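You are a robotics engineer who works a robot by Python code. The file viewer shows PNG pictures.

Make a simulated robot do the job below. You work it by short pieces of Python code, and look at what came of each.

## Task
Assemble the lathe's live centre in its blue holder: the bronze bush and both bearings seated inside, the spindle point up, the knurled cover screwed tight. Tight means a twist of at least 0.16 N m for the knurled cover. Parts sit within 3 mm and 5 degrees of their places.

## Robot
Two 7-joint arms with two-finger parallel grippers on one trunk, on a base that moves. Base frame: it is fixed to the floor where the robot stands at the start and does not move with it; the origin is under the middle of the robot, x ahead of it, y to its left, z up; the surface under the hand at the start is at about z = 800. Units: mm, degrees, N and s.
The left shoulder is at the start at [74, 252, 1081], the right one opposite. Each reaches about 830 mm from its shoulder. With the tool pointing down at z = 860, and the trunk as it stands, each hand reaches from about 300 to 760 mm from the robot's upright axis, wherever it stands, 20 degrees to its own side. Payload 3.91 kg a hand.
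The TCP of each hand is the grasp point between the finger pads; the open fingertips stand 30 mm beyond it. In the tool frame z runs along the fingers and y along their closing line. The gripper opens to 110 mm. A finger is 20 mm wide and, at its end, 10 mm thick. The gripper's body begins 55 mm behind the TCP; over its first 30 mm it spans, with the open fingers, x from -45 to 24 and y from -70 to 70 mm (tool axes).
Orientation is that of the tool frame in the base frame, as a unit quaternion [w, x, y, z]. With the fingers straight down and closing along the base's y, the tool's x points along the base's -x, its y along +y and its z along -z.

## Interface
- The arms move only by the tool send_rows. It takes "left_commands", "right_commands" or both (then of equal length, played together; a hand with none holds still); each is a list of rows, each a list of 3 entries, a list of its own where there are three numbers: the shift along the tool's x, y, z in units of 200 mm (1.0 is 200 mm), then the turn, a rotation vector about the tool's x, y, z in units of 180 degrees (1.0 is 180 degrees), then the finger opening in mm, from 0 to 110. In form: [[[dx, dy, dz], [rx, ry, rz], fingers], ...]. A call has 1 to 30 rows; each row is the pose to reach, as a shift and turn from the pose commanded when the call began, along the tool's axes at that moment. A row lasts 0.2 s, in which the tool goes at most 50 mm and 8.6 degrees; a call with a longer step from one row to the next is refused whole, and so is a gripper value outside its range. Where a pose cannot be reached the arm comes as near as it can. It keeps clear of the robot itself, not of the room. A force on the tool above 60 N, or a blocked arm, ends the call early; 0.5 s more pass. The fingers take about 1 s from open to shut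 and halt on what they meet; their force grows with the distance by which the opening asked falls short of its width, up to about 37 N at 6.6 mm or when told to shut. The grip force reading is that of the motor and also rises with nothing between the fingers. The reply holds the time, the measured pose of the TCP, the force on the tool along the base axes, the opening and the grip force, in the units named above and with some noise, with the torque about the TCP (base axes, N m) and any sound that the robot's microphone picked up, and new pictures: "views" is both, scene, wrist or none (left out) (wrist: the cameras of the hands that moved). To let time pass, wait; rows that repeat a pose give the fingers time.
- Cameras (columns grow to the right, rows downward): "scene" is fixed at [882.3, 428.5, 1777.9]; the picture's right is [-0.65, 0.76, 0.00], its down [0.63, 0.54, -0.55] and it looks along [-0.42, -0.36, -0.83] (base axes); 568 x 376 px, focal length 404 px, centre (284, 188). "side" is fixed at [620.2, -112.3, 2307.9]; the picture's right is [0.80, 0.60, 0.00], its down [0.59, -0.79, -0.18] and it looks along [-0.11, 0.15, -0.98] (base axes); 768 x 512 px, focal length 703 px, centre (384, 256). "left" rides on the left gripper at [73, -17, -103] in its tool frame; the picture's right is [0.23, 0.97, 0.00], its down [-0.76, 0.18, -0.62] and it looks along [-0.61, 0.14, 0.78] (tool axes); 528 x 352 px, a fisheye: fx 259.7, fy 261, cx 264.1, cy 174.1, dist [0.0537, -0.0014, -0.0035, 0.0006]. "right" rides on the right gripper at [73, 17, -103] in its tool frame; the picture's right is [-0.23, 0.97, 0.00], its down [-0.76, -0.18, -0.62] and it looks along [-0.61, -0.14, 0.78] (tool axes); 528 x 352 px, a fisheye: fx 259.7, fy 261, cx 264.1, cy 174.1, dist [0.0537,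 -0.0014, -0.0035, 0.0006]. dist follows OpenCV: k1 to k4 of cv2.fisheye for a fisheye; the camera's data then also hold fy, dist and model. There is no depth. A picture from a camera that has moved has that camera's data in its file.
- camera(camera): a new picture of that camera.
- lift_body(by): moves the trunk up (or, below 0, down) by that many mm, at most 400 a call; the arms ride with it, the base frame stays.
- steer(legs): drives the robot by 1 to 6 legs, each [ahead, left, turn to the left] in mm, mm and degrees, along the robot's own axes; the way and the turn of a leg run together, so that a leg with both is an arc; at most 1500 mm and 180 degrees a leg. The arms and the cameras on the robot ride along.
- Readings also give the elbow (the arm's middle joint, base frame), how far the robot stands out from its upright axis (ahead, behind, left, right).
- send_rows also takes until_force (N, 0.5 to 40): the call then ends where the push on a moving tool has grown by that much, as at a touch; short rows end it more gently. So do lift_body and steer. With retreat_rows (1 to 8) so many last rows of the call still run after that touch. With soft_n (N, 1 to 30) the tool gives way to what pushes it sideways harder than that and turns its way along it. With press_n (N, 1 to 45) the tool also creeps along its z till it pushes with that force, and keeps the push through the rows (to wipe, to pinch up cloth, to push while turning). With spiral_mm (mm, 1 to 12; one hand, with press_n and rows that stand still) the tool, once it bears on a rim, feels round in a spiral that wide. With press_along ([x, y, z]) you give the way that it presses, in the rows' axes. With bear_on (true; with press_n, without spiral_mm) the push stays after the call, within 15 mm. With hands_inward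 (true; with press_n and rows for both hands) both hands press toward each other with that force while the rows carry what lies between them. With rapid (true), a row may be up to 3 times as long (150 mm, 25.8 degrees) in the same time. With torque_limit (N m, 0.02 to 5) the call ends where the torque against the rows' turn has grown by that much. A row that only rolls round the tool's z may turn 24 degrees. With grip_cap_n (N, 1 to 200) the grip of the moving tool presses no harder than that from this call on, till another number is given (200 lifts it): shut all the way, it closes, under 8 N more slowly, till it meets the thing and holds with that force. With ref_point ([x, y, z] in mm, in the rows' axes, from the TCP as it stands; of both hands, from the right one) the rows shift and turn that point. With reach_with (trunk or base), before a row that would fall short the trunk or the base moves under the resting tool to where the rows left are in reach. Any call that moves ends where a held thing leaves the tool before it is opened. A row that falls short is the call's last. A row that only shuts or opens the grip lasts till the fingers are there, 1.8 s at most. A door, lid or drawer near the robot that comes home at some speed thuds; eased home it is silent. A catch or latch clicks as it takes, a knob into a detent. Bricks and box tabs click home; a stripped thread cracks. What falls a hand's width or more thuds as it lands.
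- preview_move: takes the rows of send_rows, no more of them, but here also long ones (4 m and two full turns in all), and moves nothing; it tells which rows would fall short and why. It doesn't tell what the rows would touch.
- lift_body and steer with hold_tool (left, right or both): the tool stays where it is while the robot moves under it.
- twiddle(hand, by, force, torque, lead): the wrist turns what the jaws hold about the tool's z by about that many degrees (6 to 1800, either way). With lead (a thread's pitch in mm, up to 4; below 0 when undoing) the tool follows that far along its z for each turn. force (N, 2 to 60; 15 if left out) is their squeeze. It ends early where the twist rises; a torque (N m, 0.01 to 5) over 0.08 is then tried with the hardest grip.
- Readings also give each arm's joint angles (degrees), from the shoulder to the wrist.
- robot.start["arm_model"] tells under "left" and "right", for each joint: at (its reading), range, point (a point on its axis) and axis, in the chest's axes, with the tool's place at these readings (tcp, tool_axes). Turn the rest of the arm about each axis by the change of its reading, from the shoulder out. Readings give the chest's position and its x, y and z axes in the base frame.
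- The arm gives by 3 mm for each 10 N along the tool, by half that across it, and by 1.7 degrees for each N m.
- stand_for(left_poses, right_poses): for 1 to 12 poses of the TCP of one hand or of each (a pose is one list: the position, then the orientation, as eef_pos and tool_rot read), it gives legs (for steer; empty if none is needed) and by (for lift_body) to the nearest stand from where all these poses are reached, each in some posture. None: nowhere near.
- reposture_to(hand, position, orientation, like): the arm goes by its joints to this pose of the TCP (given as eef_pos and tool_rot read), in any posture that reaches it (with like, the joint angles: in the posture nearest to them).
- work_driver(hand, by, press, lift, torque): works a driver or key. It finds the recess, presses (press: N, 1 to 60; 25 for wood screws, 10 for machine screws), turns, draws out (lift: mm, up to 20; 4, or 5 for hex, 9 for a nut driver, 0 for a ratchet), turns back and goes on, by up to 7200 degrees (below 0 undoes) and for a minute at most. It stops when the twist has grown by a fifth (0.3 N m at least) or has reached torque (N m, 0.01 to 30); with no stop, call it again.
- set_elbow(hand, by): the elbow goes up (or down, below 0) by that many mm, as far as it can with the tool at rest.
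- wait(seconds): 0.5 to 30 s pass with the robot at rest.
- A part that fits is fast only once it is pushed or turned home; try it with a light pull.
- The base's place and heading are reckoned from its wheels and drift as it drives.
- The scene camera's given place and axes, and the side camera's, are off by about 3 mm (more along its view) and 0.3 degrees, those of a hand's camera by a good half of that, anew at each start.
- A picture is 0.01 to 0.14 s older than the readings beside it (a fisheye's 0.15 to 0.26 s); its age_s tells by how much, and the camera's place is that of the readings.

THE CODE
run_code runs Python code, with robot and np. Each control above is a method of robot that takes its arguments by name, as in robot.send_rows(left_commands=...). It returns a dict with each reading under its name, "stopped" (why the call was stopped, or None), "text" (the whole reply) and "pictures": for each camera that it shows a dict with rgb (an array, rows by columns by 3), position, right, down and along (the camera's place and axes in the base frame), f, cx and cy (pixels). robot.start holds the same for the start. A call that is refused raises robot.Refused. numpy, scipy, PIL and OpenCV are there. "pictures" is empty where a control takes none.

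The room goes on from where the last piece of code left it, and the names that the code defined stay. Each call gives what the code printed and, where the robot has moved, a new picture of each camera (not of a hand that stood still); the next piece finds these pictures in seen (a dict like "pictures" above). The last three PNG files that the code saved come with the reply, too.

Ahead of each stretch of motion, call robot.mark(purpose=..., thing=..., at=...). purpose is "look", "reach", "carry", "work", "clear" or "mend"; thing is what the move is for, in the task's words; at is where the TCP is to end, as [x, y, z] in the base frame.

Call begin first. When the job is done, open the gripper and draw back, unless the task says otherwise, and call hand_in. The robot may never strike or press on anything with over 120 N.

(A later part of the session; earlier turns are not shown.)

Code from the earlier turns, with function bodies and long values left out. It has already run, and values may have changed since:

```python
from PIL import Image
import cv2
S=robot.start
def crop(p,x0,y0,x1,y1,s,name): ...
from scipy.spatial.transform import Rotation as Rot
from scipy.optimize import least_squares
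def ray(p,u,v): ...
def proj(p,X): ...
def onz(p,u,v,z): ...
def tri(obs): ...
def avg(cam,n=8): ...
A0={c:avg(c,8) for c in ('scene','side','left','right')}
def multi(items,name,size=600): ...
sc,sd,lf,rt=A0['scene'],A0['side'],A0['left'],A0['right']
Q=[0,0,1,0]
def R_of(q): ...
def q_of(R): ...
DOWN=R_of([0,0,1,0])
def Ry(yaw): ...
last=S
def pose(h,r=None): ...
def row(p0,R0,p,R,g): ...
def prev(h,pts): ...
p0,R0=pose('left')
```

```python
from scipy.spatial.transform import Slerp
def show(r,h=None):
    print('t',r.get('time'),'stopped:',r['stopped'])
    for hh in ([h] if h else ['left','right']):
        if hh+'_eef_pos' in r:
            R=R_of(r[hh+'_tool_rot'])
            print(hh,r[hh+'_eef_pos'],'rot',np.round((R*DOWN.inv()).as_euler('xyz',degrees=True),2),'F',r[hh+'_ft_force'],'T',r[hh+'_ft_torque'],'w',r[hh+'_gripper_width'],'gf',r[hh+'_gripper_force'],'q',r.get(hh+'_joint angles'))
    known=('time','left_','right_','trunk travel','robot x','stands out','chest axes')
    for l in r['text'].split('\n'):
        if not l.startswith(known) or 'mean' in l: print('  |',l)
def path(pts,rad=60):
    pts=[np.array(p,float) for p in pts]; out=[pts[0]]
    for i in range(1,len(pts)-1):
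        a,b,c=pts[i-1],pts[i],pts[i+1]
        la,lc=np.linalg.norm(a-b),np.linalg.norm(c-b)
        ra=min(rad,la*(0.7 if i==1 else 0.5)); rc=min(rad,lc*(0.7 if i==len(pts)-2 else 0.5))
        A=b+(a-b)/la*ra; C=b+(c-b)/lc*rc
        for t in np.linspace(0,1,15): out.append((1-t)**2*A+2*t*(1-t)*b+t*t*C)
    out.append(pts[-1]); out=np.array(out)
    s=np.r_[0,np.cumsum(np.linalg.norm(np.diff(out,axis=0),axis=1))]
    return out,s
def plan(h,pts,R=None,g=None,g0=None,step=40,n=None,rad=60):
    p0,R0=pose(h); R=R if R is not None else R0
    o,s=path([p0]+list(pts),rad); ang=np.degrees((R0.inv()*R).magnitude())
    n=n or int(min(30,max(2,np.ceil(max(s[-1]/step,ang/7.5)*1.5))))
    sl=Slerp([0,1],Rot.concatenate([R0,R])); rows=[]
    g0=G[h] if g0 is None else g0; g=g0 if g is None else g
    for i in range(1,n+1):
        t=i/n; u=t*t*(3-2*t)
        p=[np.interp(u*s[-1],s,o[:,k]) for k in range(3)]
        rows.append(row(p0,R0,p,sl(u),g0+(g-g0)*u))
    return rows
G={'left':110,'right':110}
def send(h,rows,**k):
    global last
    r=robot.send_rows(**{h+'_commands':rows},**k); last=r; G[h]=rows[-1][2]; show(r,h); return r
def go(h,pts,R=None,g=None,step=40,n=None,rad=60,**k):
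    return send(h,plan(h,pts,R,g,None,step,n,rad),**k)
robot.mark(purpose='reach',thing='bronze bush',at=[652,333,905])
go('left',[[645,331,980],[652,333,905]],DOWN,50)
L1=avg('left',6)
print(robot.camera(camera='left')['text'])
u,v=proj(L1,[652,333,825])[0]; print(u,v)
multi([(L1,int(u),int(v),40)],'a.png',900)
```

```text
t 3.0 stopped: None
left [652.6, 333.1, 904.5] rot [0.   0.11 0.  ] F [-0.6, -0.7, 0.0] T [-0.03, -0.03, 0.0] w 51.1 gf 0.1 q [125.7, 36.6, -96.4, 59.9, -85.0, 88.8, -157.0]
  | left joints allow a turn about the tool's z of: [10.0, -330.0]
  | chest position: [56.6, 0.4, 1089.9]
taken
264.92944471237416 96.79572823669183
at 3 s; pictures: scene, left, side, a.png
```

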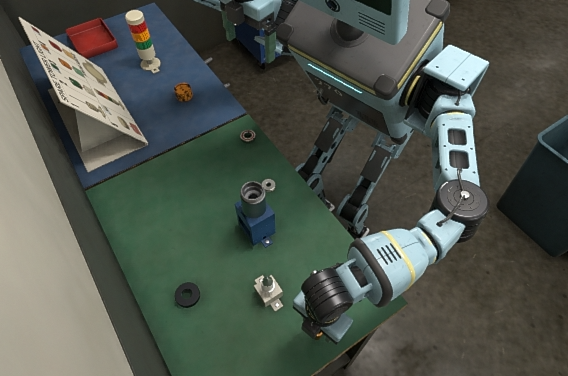

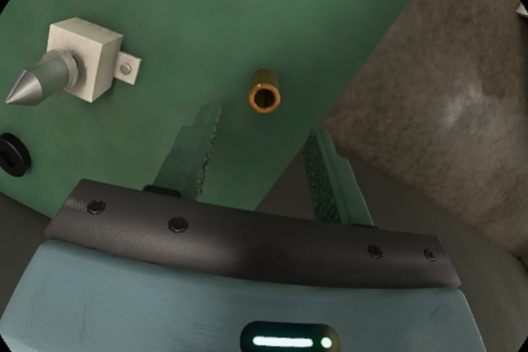

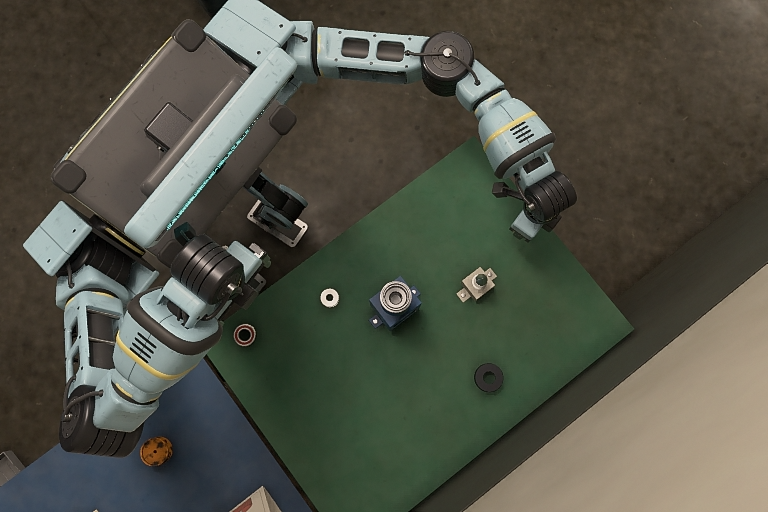

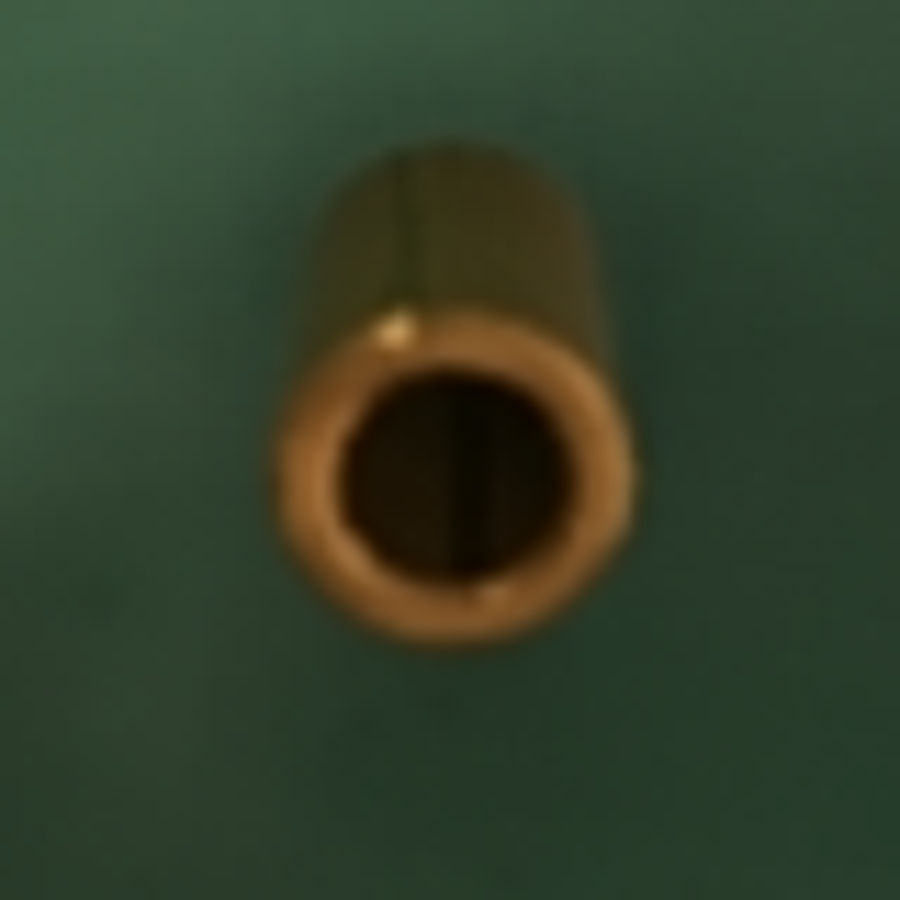

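```python
from scipy.ndimage import map_coordinates, gaussian_filter
def circ(c,r,a): return np.stack([c[0]+r*np.cos(a),c[1]+r*np.sin(a),np.full_like(a,c[2])],1)
def edges(p,c,r,arcs=((0,360),),w=2.5,col=None,sign=0,n=72,thr=1.5):
    a=np.radians(np.concatenate([np.arange(a0,a1,360/n) for a0,a1 in arcs]).astype(float))
    uv=proj(p,circ(c,r,a)); t=proj(p,circ(c,r,a+.01))-uv; t/=np.linalg.norm(t,axis=1)[:,None]
    nr=np.stack([t[:,1],-t[:,0]],1); o=proj(p,circ(c,r+.5,a))-uv; nr*=np.sign((nr*o).sum(1))[:,None]
    s=np.arange(-w,w+.01,.1); out=[]
    im=p.setdefault('sm',[gaussian_filter(p['rgb'][...,k].astype(float),.5) for k in range(3)])
    for q,m in zip(uv,nr):
        pts=q+s[:,None]*m
        if pts.min()<1 or pts[:,0].max()>im[0].shape[1]-1 or pts[:,1].max()>im[0].shape[0]-1: continue
        x0,y0=int(max(0,pts[:,0].min()-6)),int(max(0,pts[:,1].min()-6))
        pr=np.stack([map_coordinates(im[k][y0:y0+30,x0:x0+30],[pts[:,1]-.5-y0,pts[:,0]-.5-x0],order=3,mode='nearest') for k in range(3)],1)
        g=np.gradient(pr,.1,axis=0)
        if col is None and sign==0: gg=np.linalg.norm(g,axis=1)
        else:
            gg=g@np.array(col if col is not None else [.33,.33,.33]); gg=gg*sign if sign else abs(gg)
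        i=gg.argmax()
        if 0<i<len(s)-1 and gg[i]>thr: out.append(pts[i])
    return np.array(out)
def onz_many(p,uv,z): return np.array([onz(p,u,v,z) for u,v in uv])
def fitz(p,c,r,it=3,fixr=False,**k):
    c=np.array(c,float)
    for i in range(it):
        E=edges(p,c,r,**k); X=onz_many(p,E,c[2])[:,:2]
        f=least_squares(lambda x:np.linalg.norm(X-x[:2],axis=1)-(r if fixr else x[2]),[c[0],c[1],r],loss='soft_l1',f_scale=.2)
        c[:2]=f.x[:2]; r=r if fixr else f.x[2]
    return c,round(r,2),round(float(np.median(abs(f.fun))),2),len(E)
def overlay(p,circles,name=None,size=900,h=None,center=None,pts=(),gain=1):
    a=np.linspace(0,2*np.pi,90); U=[proj(p,circ(c,r,a)) for c,r in circles]; al=np.vstack(U)
    m=(al.min(0)+al.max(0))/2 if center is None else np.array(center); h=h or int((al.max(0)-al.min(0)).max()/2+8)
    u,v=int(m[0]),int(m[1]); s=size/(2*h)
    im=np.array(Image.fromarray(np.clip(p['rgb']*gain,0,255).astype(np.uint8)).crop((u-h,v-h,u+h,v+h)).resize((size,size),Image.BICUBIC))
    cols=[(255,0,0),(0,255,255),(255,255,0),(255,0,255),(0,255,0),(80,80,255),(255,128,0),(255,255,255)]
    for i,uv in enumerate(U):
        for q in (uv-[u-h,v-h])*s: cv2.circle(im,(int(q[0]),int(q[1])),1,cols[i%8],-1)
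    for X in pts:
        q=(proj(p,X)[0]-[u-h,v-h])*s; cv2.circle(im,(int(q[0]),int(q[1])),3,(255,255,255),-1)
    if name: Image.fromarray(im).save(name)
    return im
for z in (824,828,832):
    print(z)
    for nm,p in (('L1',L1),('L0',lf),('sc',sc),('sd',sd)):
        c0=onz(p,*{'L1':(264.6,98.4),'L0':(265.8,131.8),'sc':(317.8,330.9),'sd':(520.8,226.8)}[nm],z)
        print('  ',nm,fitz(p,c0,11.5,col=[1,0,0],sign=-1,w=2),fitz(p,c0,7.7,col=[1,0,0],sign=1,w=2))
crop(L1,0,5,150,125,9,'a.png')
crop(lf,160,80,220,140,16,'b.png')
```

```text
824
   L1 (array([653.89, 333.11, 824.  ]), np.float64(11.78), 0.09, 69) (array([653.92, 333.19, 824.  ]), np.float64(7.99), 0.08, 72)
   L0 (array([655.36, 335.  , 824.  ]), np.float64(11.9), 0.21, 72) (array([654.86, 335.06, 824.  ]), np.float64(6.47), 0.24, 72)
   sc (array([648.81, 331.73, 824.  ]), np.float64(11.26), 0.18, 72) (array([648.67, 331.63, 824.  ]), np.float64(6.85), 0.06, 72)
   sd (array([655.63, 335.81, 824.  ]), np.float64(10.89), 0.15, 72) (array([655.9 , 335.71, 824.  ]), np.float64(7.09), 0.23, 72)
828
   L1 (array([652.32, 332.74, 828.  ]), np.float64(11.52), 0.09, 69) (array([652.35, 332.81, 828.  ]), np.float64(7.82), 0.09, 72)
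   L0 (array([653.16, 334.43, 828.  ]), np.float64(11.8), 0.23, 72) (array([652.67, 334.51, 828.  ]), np.float64(6.41), 0.24, 72)
   sc (array([649.77, 332.13, 828.  ]), np.float64(11.23), 0.17, 72) (array([649.65, 332.04, 828.  ]), np.float64(6.81), 0.06, 72)
   sd (array([655.54, 334.6 , 828.  ]), np.float64(10.86), 0.15, 72) (array([655.8 , 334.49, 828.  ]), np.float64(7.07), 0.22, 72)
832
   L1 (array([650.76, 332.37, 832.  ]), np.float64(11.27), 0.08, 69) (array([650.79, 332.44, 832.  ]), np.float64(7.65), 0.08, 72)
   L0 (array([650.98, 333.92, 832.  ]), np.float64(11.69), 0.21, 72) (array([650.48, 333.98, 832.  ]), np.float64(6.35), 0.24, 72)
   sc (array([650.75, 332.52, 832.  ]), np.float64(11.18), 0.17, 72) (array([650.63, 332.45, 832.  ]), np.float64(6.78), 0.06, 72)
   sd (array([655.49, 333.37, 832.  ]), np.float64(10.82), 0.19, 72) (array([655.72, 333.31, 832.  ]), np.float64(7.03), 0.22, 72)
at 3 s; pictures: a.png, b.png
```

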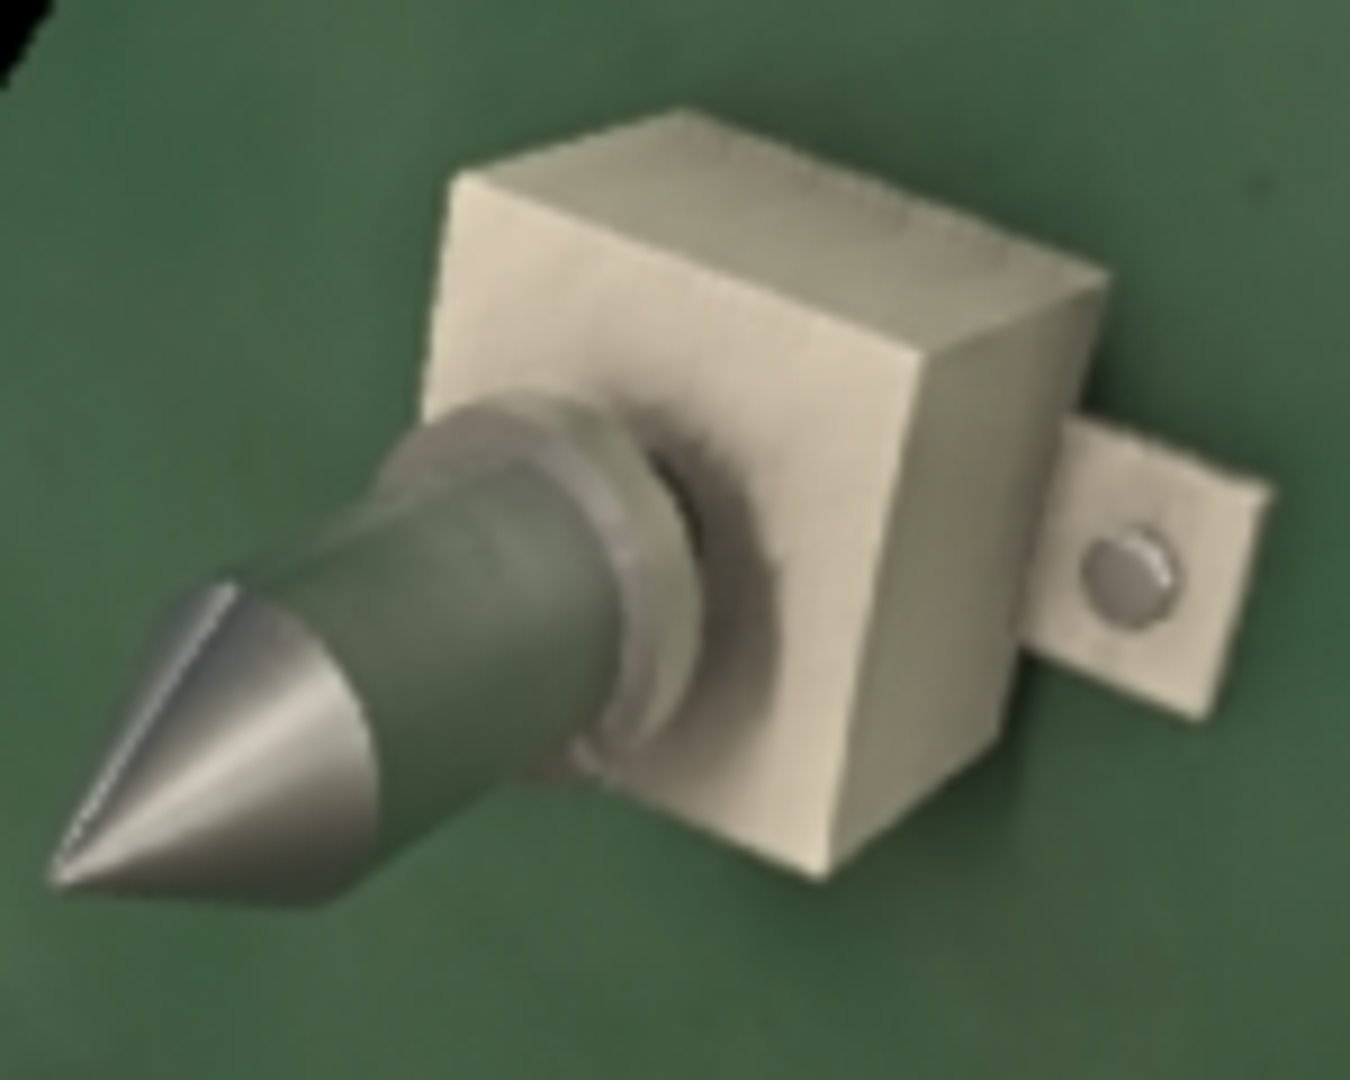

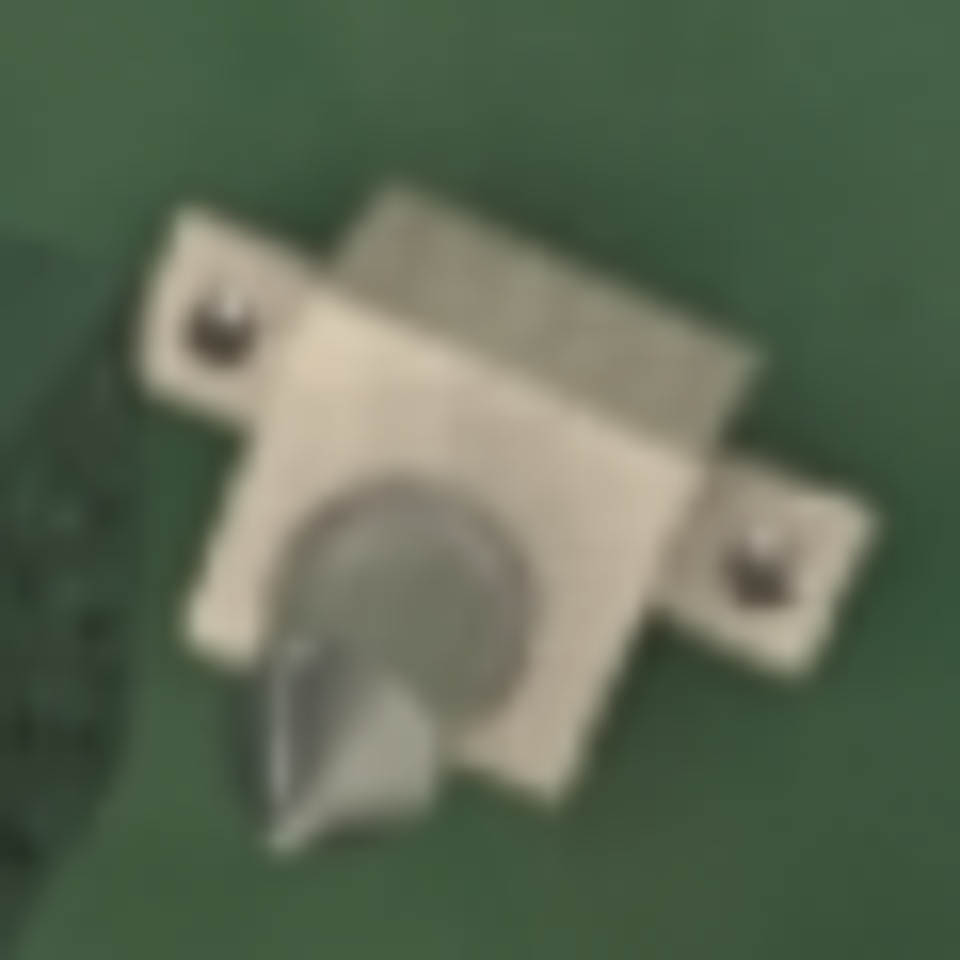

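```python
def a1(X,Y): return (L1,X/9,5+Y/9)
def a0(X,Y): return (lf,160+X/16,80+Y/16)
def asc(X,Y): return (sc,248+X/15,268+Y/15)
for nm,o in dict(bot1=[a1(685,106),a0(392,178)],bot2=[a1(1112,275),a0(768,352)],top2=[a1(922,354),a0(708,470)],top3=[a1(822,882),a0(555,808)],tab1=[a1(1274,488),a0(880,512)],tab2=[a1(1205,722),a0(800,682)],tip=[a1(48,884),a0(275,855)]).items():
    print(nm,tri(o))
print(tri([a1(1112,275),a0(768,352),asc(522,410)]),tri([a1(922,354),a0(708,470),asc(522,355)]),tri([a1(822,882),a0(555,808),asc(255,520)]),tri([a1(1000,738),asc(262,582)]))
x,y=648,177.5
i1=overlay(L1,[([x,y,878],12.3),([x,y,845],16),([x,y,838],16),([x,y,845],12.3)],pts=[[x,y,899]],h=50)
i2=overlay(L1,[([651.2,332.5,831],11.4),([651.2,332.5,800],11.4),([651.2,332.5,796],11.4)],gain=1.8)
Image.fromarray(np.hstack([i1,i2])).save('a.png')
```

```text
bot1 (array([613.44, 162.87, 801.06]), [array([ 0.6, -1. ]), array([-0.3,  0.4])])
bot2 (array([626.62, 211.97, 803.83]), [array([ 0.9, -1.2]), array([-0.4,  0.5])])
top2 (array([627.06, 211.47, 836.74]), [array([ 0.5, -0.9]), array([-0.2,  0.3])])
top3 (array([675.  , 197.78, 836.97]), [array([ 0.1, -0.4]), array([-0. ,  0.2])])
tab1 (array([645.15, 228.63, 803.68]), [array([ 0.7, -1. ]), array([-0.3,  0.4])])
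tab2 (array([668.96, 222.18, 805.86]), [array([ 0.1, -0.3]), array([-0.1,  0.1])])
tip (array([644.85, 180.46, 905.08]), [array([-0. , -0.1]), array([-0.,  0.])])
(array([629.44, 209.87, 797.08]), [array([2.3, 0.5]), array([-1. ,  0.2]), array([ 0.3, -0.3])]) (array([630.37, 209.83, 829.92]), [array([3.4, 1.4]), array([-0.5,  0.2]), array([-0. , -0.9])]) (array([678.94, 195.83, 830.87]), [array([2.4, 0.6]), array([-0.5,  0.2]), array([ 0. , -0.6])]) (array([678.8 , 194.71, 795.5 ]), [array([1.2, 0.6]), array([-0.2, -0.5])])
at 3 s; pictures: a.png
```

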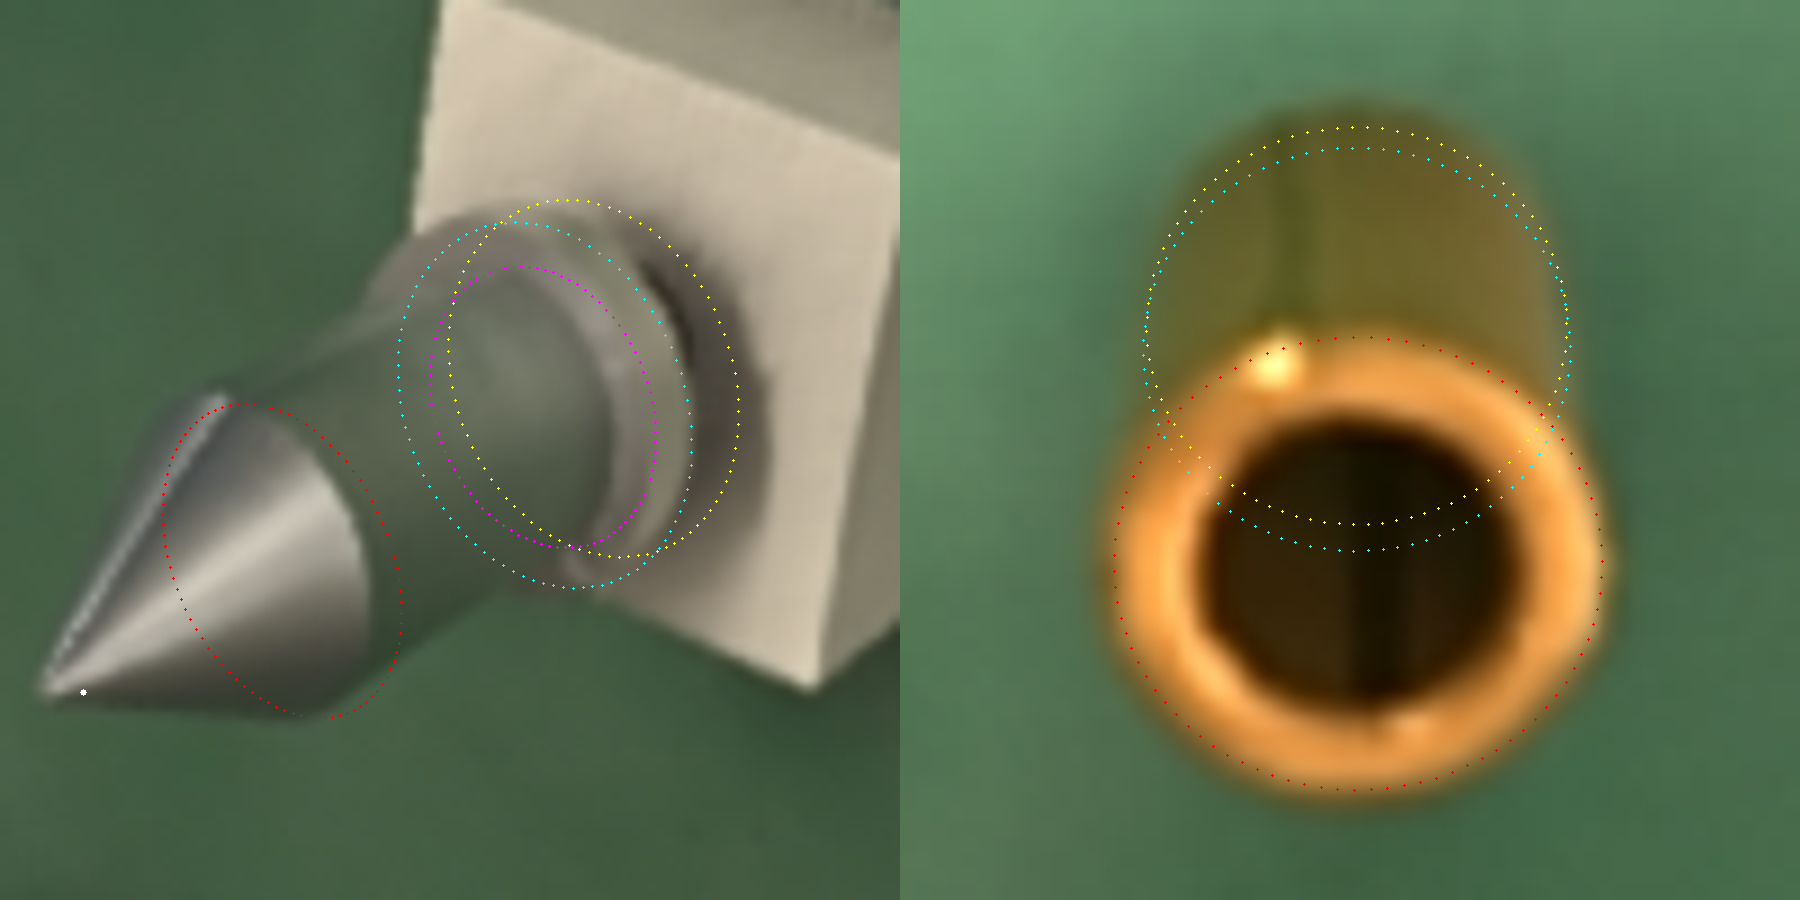

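```python
sc1=avg('scene',6); sd1=avg('side',6); rt1=avg('right',6)
for a,b,box in ((sc,sc1,(160,120,290,315)),(sd,sd1,(310,260,510,400)),(rt,rt1,(200,5,340,90))):
    f=lambda p:np.float32(p['rgb'].mean(2)[box[1]:box[3],box[0]:box[2]])
    print(cv2.findTransformECC(f(a),f(b),np.eye(2,3,dtype=np.float32),cv2.MOTION_TRANSLATION)[1][:,2],b['position'],b['along'])
print([robot.camera(camera='left')['pictures']['left']['position'] for i in range(3)])
np.set_printoptions(precision=4); print(L1['right'],L1['down'],L1['along'],rt['along'],rt1['along']); np.set_printoptions(precision=2)
print(last['text'])
multi([(rt1,464,135,16),(rt1,418,145,24),(L1,20,155,30)],'a.png')
```

```text
[-0.06 -0.07] [ 882.3  428.5 1777.9] [-0.42 -0.36 -0.83]
[ 0.   -0.01] [ 620.2 -112.3 2307.9] [-0.11  0.15 -0.98]
[-0.06 -0.06] [ 269.4 -111.9 1321.5] [ 0.61 -0.14 -0.78]
[array([ 581.6,  316. , 1008.8]), array([ 581.6,  316. , 1008.8]), array([ 581.6,  316. , 1008.8])]
[-0.2247  0.9745  0.0007] [0.7638 0.1757 0.6211] [ 0.6051  0.1401 -0.7837] [ 0.607  -0.1408 -0.7821] [ 0.6071 -0.1408 -0.7821]
time: 3.0
left_eef_pos: [652.6, 333.1, 904.5]
left_tool_rot: [-0.001, 0.0, 1.0, 0.0]
left_ft_force: [-0.6, -0.7, 0.0]
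left_ft_torque: [-0.03, -0.03, 0.0]
left_gripper_width: 51.1
left_gripper_force: 0.1
left_joint angles: [125.7, 36.6, -96.4, 59.9, -85.0, 88.8, -157.0]
left_elbow: [357.7, 426.7, 1099.5]
right_eef_pos: [341.7, -130.5, 1219.9]
right_tool_rot: [0.001, 0.002, 1.0, 0.0]
right_ft_force: [0.3, 0.5, -0.3]
right_ft_torque: [-0.01, -0.04, -0.03]
right_gripper_width: 110.0
right_gripper_force: 0.0
right_joint angles: [155.7, 30.8, -69.2, 104.2, 132.5, -115.3, 89.2]
right_elbow: [314.4, -398.2, 1256.8]
left joints allow a turn about the tool's z of: [10.0, -330.0]
trunk travel left (down, up): [-344.0, 170.0]
robot x, y, heading: [3.3, 2.2, -0.1]
stands out: [702.0, 308.0, 493.0, 470.0]
chest position: [56.6, 0.4, 1089.9]
chest axes: [[0.8558, 0.0, -0.5173], [0.0, 1.0, 0.0], [0.5173, 0.0, 0.8558]]
at 3 s; pictures: a.png
```

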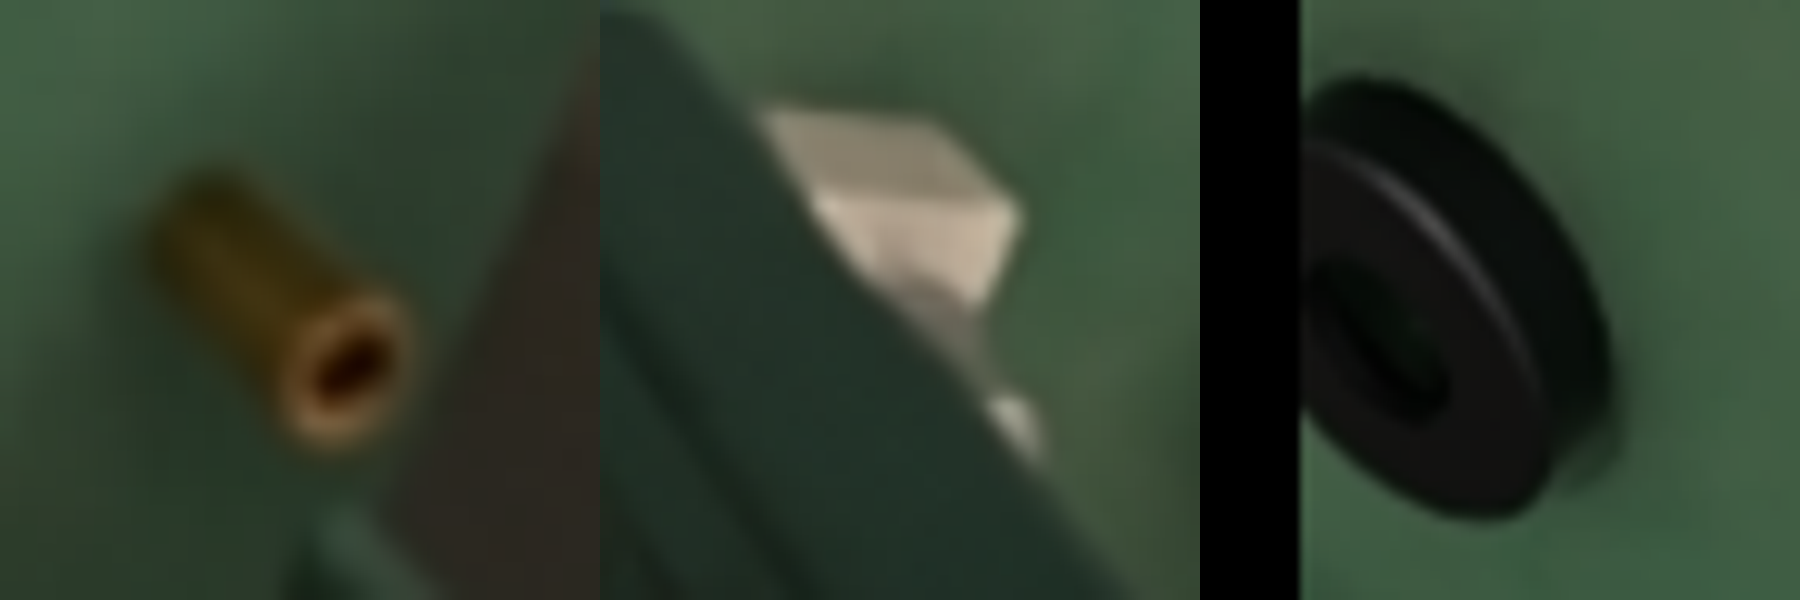

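```python
for p,n in ((sc,'scene'),(sd,'side'),(lf,'left'),(rt,'right'),(L1,'left')): p['cam']=n
def asd(X,Y): return (sd,458+(X-600)/15,264+Y/15)
def art(X,Y): return (rt,394+(X-600)/12.5,121+Y/12.5)
def cc(p,c): return (p,*proj(p,c)[0])
OBS=dict(
 bush=[cc(L1,[650.78,332.4,832]),cc(lf,[650.8,333.95,832]),cc(sc,[650.7,332.5,832]),cc(sd,[655.6,333.35,832]),(rt,448+345/18.75,119+369/18.75)],
 bot1=[a1(685,106),a0(392,178),art(755,102)],
 bot2=[a1(1112,275),a0(768,352),asc(522,410),art(935,120)],
 top1=[a1(455,174),art(808,190),asd(657,255)],
 top2=[a1(922,354),a0(708,470),asc(524,355),art(1026,207),asd(930,38)],
 top3=[a1(822,882),a0(555,808),asc(255,520),asd(1160,320)],
 top4=[a0(180,638),asc(86,265),asd(880,535)],
 tab1=[a1(1274,488),a0(880,512),asd(1082,56)],tab2=[a1(1205,722),a0(800,682),asd(1188,187)],
 tip=[a1(48,884),a0(275,855)],
 red=[(sd,210+139/4,190+579/4),(sc,150+489/5,110+125/5),(rt,190+196/6,179/6)],
 white=[(sd,210+479/4,190+430/4),(sc,225+523/12,170+174/12),(rt,190+782/6,347/6)],
 hous=[(sd,355+492/12,255+500/12),(sc,225+332/12,170+245/12),(lf,38+238/10,40+342/10)],
 hc1=[(sd,355+545/12,255+248/12),(sc,225+600/12,170+520/12),(lf,20+505/5,220/5)],
 hc2=[(sd,355+806/12,255+575/12),(sc,225+313/12,170+685/12),(lf,20+453/5,425/5)],
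 hc3=[(sd,355+166/12,255+540/12),(sc,225+110/12,170+412/12),(lf,20+292/5,140/5)],
 cover=[(sd,469+(905-600)/15,358+290/15),(sc,167+300/15,275+285/15)],
)
CAMS=['scene','side','left','right']
def corr(p,e):
    B=np.stack([p['right'],p['down'],p['along']],1); U,_,Vt=np.linalg.svd(B); B=U@Vt
    q=dict(p); q['position']=np.array(p['position'])+B@e[:3]
    B=B@Rot.from_rotvec(np.radians(e[3:6])).as_matrix(); q['right'],q['down'],q['along']=B.T
    return q
SIG={'scene':[3,3,6,.3,.3,.3],'side':[3,3,6,.3,.3,.3],'left':[1.6,1.6,2.5,.2,.2,.2],'right':[1.6,1.6,2.5,.2,.2,.2]}
def BA(OBS,extra=None):
    names=list(OBS); x0=np.r_[np.zeros(24),np.concatenate([tri(OBS[n])[0] for n in names])]
    def res(x):
        E={c:x[6*i:6*i+6] for i,c in enumerate(CAMS)}; cache={}; out=[E[c]/SIG[c] for c in CAMS]
        for j,n in enumerate(names):
            for p,u,v in OBS[n]:
                if id(p) not in cache: cache[id(p)]=corr(p,E[p['cam']])
                out.append((proj(cache[id(p)],x[24+3*j:27+3*j])[0]-[u,v])/.3)
        if extra: out.append(np.atleast_1d(extra({n:x[24+3*j:27+3*j] for j,n in enumerate(names)},E)))
        return np.concatenate(out)
    f=least_squares(res,x0); sg=np.sqrt(np.diag(np.linalg.inv(f.jac.T@f.jac)))
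    print('rms px',np.sqrt(np.mean(f.fun[24:]**2))*.3,'max',abs(f.fun[24:]).max()*.3)
    E={c:f.x[6*i:6*i+6] for i,c in enumerate(CAMS)}
    for i,c in enumerate(CAMS): print(c,E[c],sg[6*i:6*i+6])
    X={n:f.x[24+3*j:27+3*j] for j,n in enumerate(names)}
    for j,n in enumerate(names): print(n,X[n],sg[24+3*j:27+3*j])
    return E,X
E,X=BA(OBS)
```

```text
rms px 1.9462963216817322 max 14.26294942479501
scene [ 0.51  1.16 -5.13  0.17  0.42  1.45] [2.38 2.48 2.52 0.16 0.14 0.15]
side [  2.53   0.13 -14.26   0.07  -0.3   -0.08] [2.6  2.69 2.98 0.11 0.1  0.14]
left [ 0.62 -0.96  5.79 -0.17 -0.19 -0.29] [1.34 1.34 1.84 0.05 0.06 0.15]
right [-1.78 -0.13 -4.43  0.03 -0.34  0.05] [1.41 1.38 1.9  0.16 0.14 0.13]
bush [651.82 332.57 833.47] [1.56 1.34 2.1 ]
bot1 [617.62 163.69 798.54] [1.51 1.45 1.97]
bot2 [631.55 210.42 797.18] [1.53 1.42 2.05]
top1 [618.46 161.53 829.38] [1.51 1.41 1.9 ]
top2 [631.41 210.99 831.35] [1.51 1.39 1.93]
top3 [680.03 196.81 831.  ] [1.55 1.4  1.95]
top4 [665.73 148.04 832.17] [1.59 1.43 2.23]
tab1 [650.12 228.   798.13] [1.56 1.42 2.16]
tab2 [674.06 221.39 799.28] [1.59 1.42 2.13]
tip [648.85 180.19 900.09] [1.54 1.5  1.83]
red [ 309.87 -204.49  814.06] [1.75 1.81 3.88]
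white [406.97 -32.92 807.27] [1.6  1.47 2.82]
hous [533.32  35.88 986.91] [1.51 1.34 2.02]
hc1 [510.45  84.09 905.18] [1.52 1.38 2.21]
hc2 [577.87  64.78 906.44] [1.54 1.38 2.14]
hc3 [502.05  -9.84 875.51] [1.58 1.45 2.39]
cover [781.64  31.38 823.14] [1.75 1.61 2.85]
at 3 s; pictures: none, as the robot has not moved
```

```python
OBS['hc3']=[(sd,355+166/12,255+540/12),(lf,20+292/5,140/5)]
OBS['hc4']=[(sd,355+425/12,255+868/12),(sc,225+110/12,170+412/12)]
E,X=BA(OBS)
```

```text
rms px 0.19076240064035158 max 0.6800829036714617
scene [-0.97 -0.51  2.96 -0.01  0.11  0.02] [2.38 2.49 2.58 0.16 0.14 0.15]
side [-2.39 -1.17 -4.36  0.09 -0.08 -0.01] [2.6  2.68 2.97 0.11 0.1  0.14]
left [ 1.4   0.48  3.5  -0.11 -0.26 -0.03] [1.34 1.34 1.83 0.05 0.06 0.15]
right [-1.13  0.37 -0.97 -0.04 -0.06 -0.13] [1.41 1.38 1.9  0.16 0.14 0.13]
bush [650.57 332.88 837.07] [1.56 1.34 2.1 ]
bot1 [616.23 164.37 800.75] [1.51 1.45 1.97]
bot2 [630.7  210.67 798.5 ] [1.52 1.42 2.05]
top1 [617.12 162.36 831.79] [1.5  1.41 1.9 ]
top2 [630.52 211.29 832.98] [1.51 1.38 1.93]
top3 [679.13 197.11 832.74] [1.55 1.4  1.94]
top4 [665.43 148.57 831.95] [1.59 1.43 2.24]
tab1 [649.01 228.58 800.25] [1.55 1.42 2.16]
tab2 [672.83 221.96 801.61] [1.58 1.42 2.12]
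tip [647.79 180.38 902.15] [1.54 1.5  1.83]
red [ 313.92 -202.92  814.  ] [1.75 1.8  3.94]
white [409.6  -32.01 808.25] [1.61 1.47 2.83]
hous [533.55  34.87 985.97] [1.52 1.34 2.02]
hc1 [510.48  83.42 903.8 ] [1.53 1.38 2.22]
hc2 [578.07  64.46 905.37] [1.55 1.38 2.15]
hc3 [489.6    6.13 902.75] [1.57 1.44 2.37]
cover [782.01  33.61 813.62] [1.76 1.62 2.88]
hc4 [556.99 -12.56 903.22] [1.62 1.45 2.73]
at 3 s; pictures: none, as the robot has not moved
```

```python
def C(p): 
    q=corr(p,E[p['cam']]); return q
def snap(cam,n=6):
    p=avg(cam,n); p['cam']=cam
    if cam in G: p['tcp'],p['R']=pose(cam); p['w']=last[cam+'_gripper_width']
    return p
L1['tcp'],L1['R']=pose('left'); L1['w']=51.1
robot.mark(purpose='reach',thing='bronze bush',at=[650.6,332.9,857])
go('left',[[650.6,332.9,857]],DOWN,32,n=5)
L2=snap('left')
for z in (834,837,840):
    print(z,fitz(C(L2),[650.6,332.9,z],11,col=[1,0,0],sign=-1,w=3),fitz(C(L1),[650.6,332.9,z],11,col=[1,0,0],sign=-1,w=3))
def T2B(p,x): return p['tcp']+p['R'].apply(x)
w=L2['w']/2
overlay(C(L2),[([650.6,332.9,837],11),([650.6,332.9,799],11)],'a.png',h=65,gain=1.6,pts=[T2B(L2,[x,y,z]) for x in (-10,10) for y in (-w,w) for z in (30,20,10,0)])
```

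```text
t 4.6 stopped: None
left [652.1, 334.9, 857.3] rot [0.   0.11 0.  ] F [-0.1, 0.5, -0.2] T [0.02, 0.04, -0.03] w 31.1 gf 0.0 q [122.0, 36.6, -98.7, 60.1, -85.3, 83.4, -156.9]
  | left joints allow a turn about the tool's z of: [10.0, -330.0]
  | chest position: [57.5, -0.0, 1091.0]
834 (array([652.27, 333.6 , 834.  ]), np.float64(10.77), 0.32, 72) (array([651.72, 333.18, 834.  ]), np.float64(10.98), 0.14, 72)
837 (array([650.56, 333.24, 837.  ]), np.float64(10.51), 0.33, 72) (array([650.53, 332.92, 837.  ]), np.float64(10.79), 0.14, 72)
840 (array([648.86, 332.86, 840.  ]), np.float64(10.26), 0.33, 72) (array([649.35, 332.66, 840.  ]), np.float64(10.6), 0.14, 72)
at 5 s; pictures: scene, left, side, a.png
```

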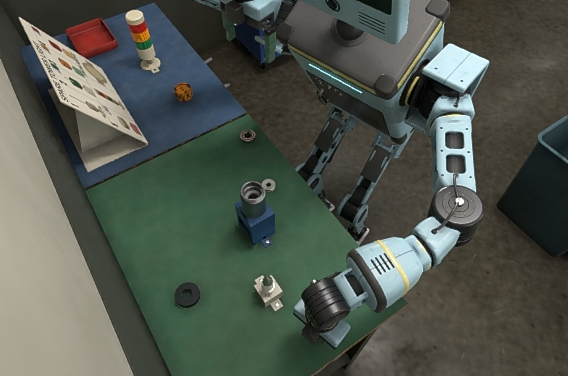

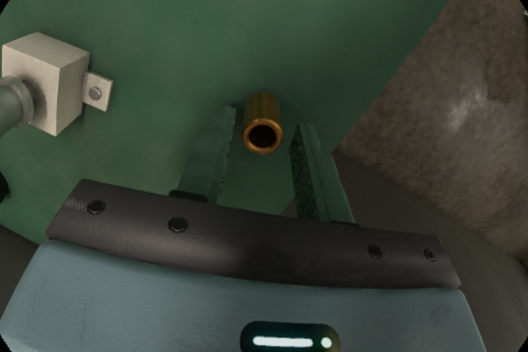

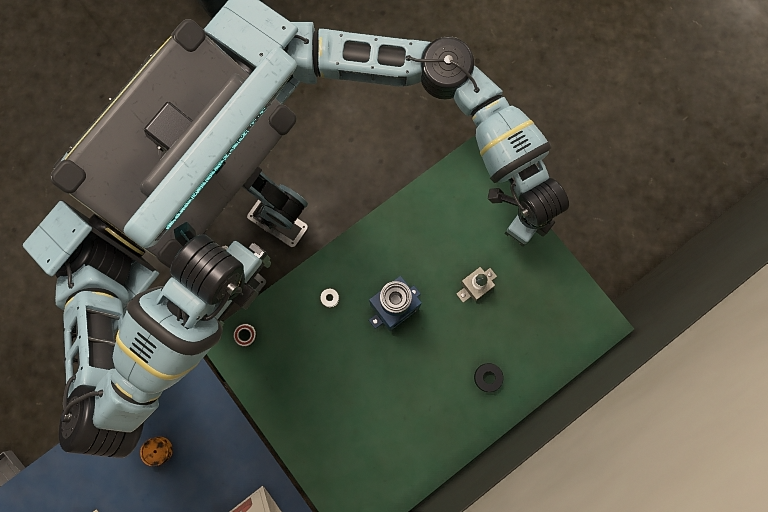

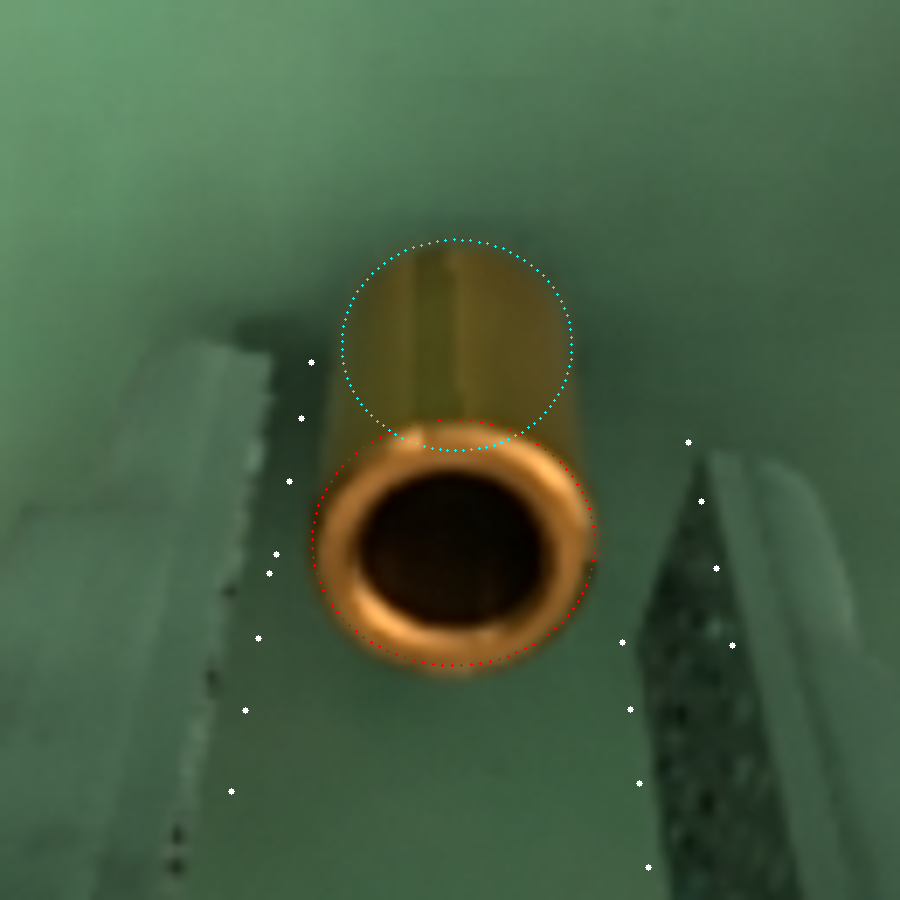

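```python
p0,R0=pose('left')
r=send('left',[row(p0,R0,p0+[-.8,-.7,0],R0,0)],grip_cap_n=25)
L3=snap('left')
def B2T(p,x): return p['R'].inv().apply(np.array(x)-p['tcp'])
for z in (834,837,840):
    f=fitz(C(L3),[650.6,332.9,z],7.5,col=[1,0,0],sign=1,w=3); print(z,f,B2T(L3,f[0]),fitz(C(L2),[650.6,332.9,z],7.5,col=[1,0,0],sign=1,w=3))
w=L3['w']/2
overlay(C(L3),[([650.6,332.9,837],11),([650.6,332.9,799],11)],'a.png',h=65,gain=1.6,pts=[T2B(L3,[x,y,z]) for x in (-10,10) for y in (-w,w) for z in (30,20,10,0)])
```

```text
t 5.3 stopped: None
left [650.4, 333.7, 856.3] rot [0.   0.11 0.  ] F [-0.8, 0.0, 0.4] T [0.03, -0.02, -0.01] w 21.4 gf 21.4 q [122.0, 36.7, -98.7, 60.4, -85.3, 83.4, -156.8]
  | left joints allow a turn about the tool's z of: [10.0, -330.0]
  | chest position: [57.4, -0.0, 1091.0]
834 (array([652.42, 334.19, 834.  ]), np.float64(7.38), 0.08, 69) [-2.06  0.49 22.3 ] (array([652.65, 333.58, 834.  ]), np.float64(7.72), 0.28, 72)
837 (array([650.68, 333.82, 837.  ]), np.float64(7.2), 0.07, 69) [-0.32  0.12 19.3 ] (array([651.02, 333.09, 837.  ]), np.float64(7.43), 0.19, 67)
840 (array([648.95, 333.43, 840.  ]), np.float64(7.02), 0.07, 69) [ 1.41 -0.27 16.3 ] (array([649.32, 332.72, 840.  ]), np.float64(7.24), 0.2, 68)
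at 5 s; pictures: scene, left, side, a.png
```

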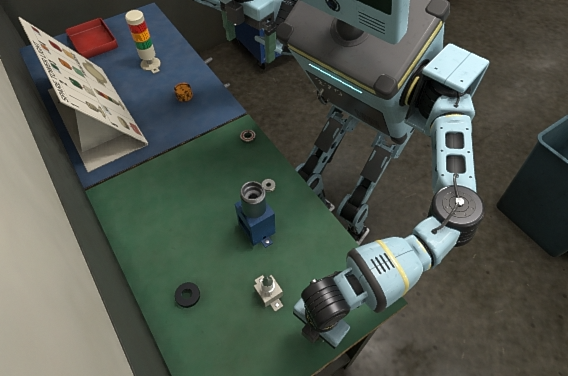

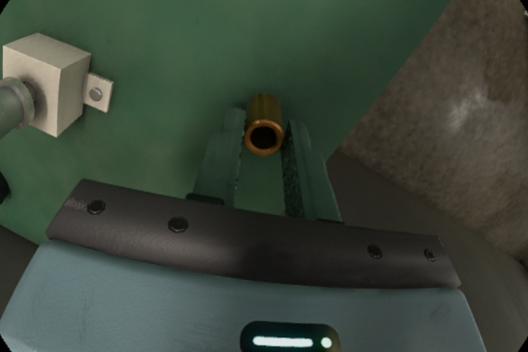

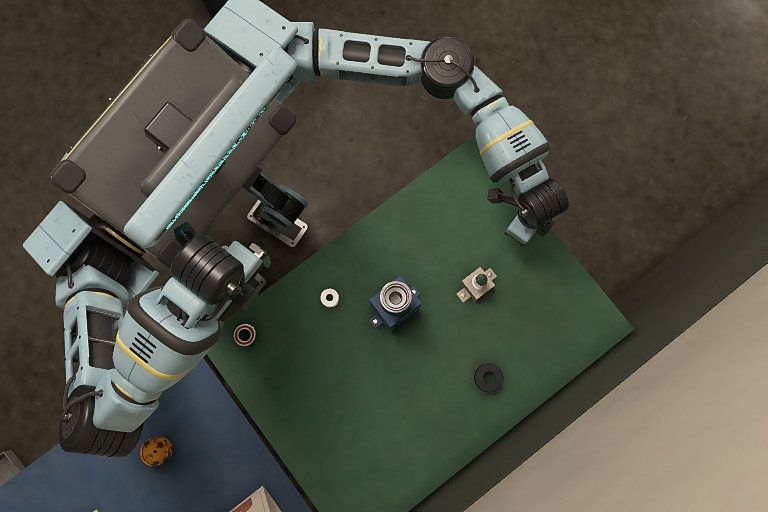

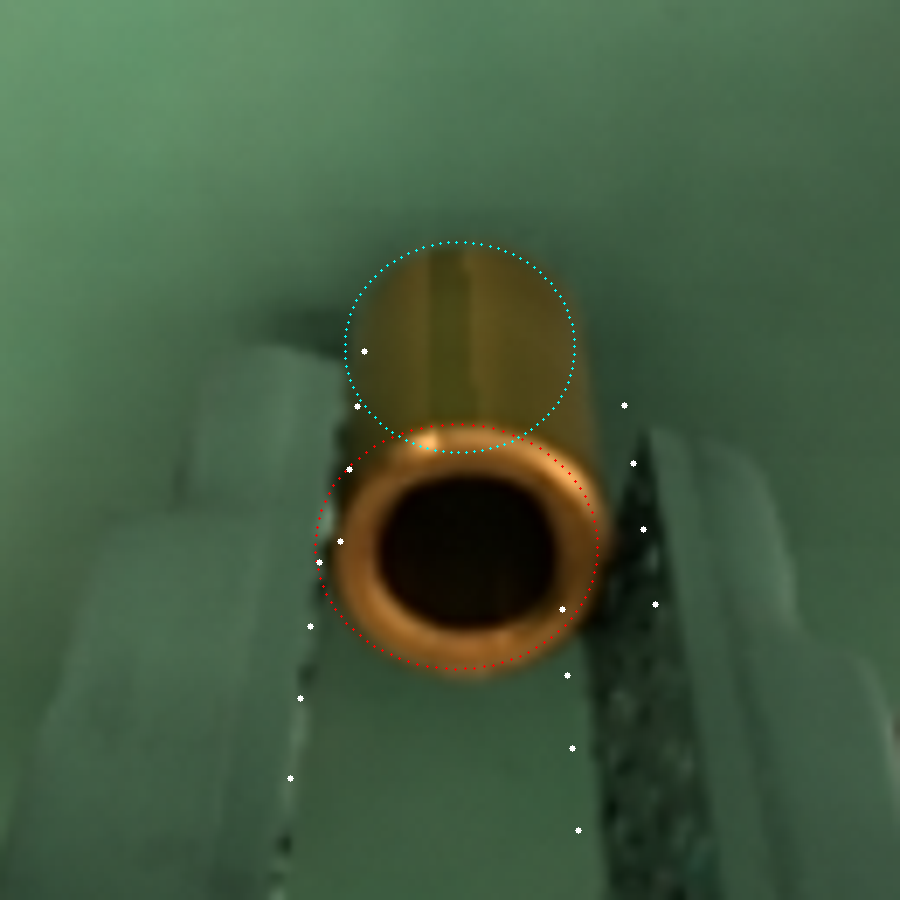

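```python
robot.mark(purpose='carry',thing='bronze bush',at=[533.5,34.9,1005])
go('left',[[650,333,930],[600,200,1085],[549,74,1075]],DOWN,rad=90)
L4=snap('left')
x,y=533.5,34.9
i1=overlay(C(L4),[([x,y,986],26),([x,y,986],23.7),([x,y,967],20),([x,y,955],11.2)],h=60)
i2=overlay(C(L4),[([x,y,986],.1)],h=60,center=proj(C(L4),[x,y,982])[0],gain=1.3)
Image.fromarray(np.hstack([i1,i2])).save('a.png')
```

```text
t 8.8 stopped: None
left [547.2, 72.0, 1074.8] rot [0.23 0.   0.  ] F [-0.3, 0.7, -1.0] T [0.04, 0.02, 0.02] w 21.2 gf 21.8 q [142.5, 17.2, -90.2, 76.8, -71.3, 100.5, -118.7]
  | left joints allow a turn about the tool's z of: [50.0, -310.0]
  | chest position: [57.5, -0.0, 1091.0]
at 9 s; pictures: scene, left, side, a.png
```

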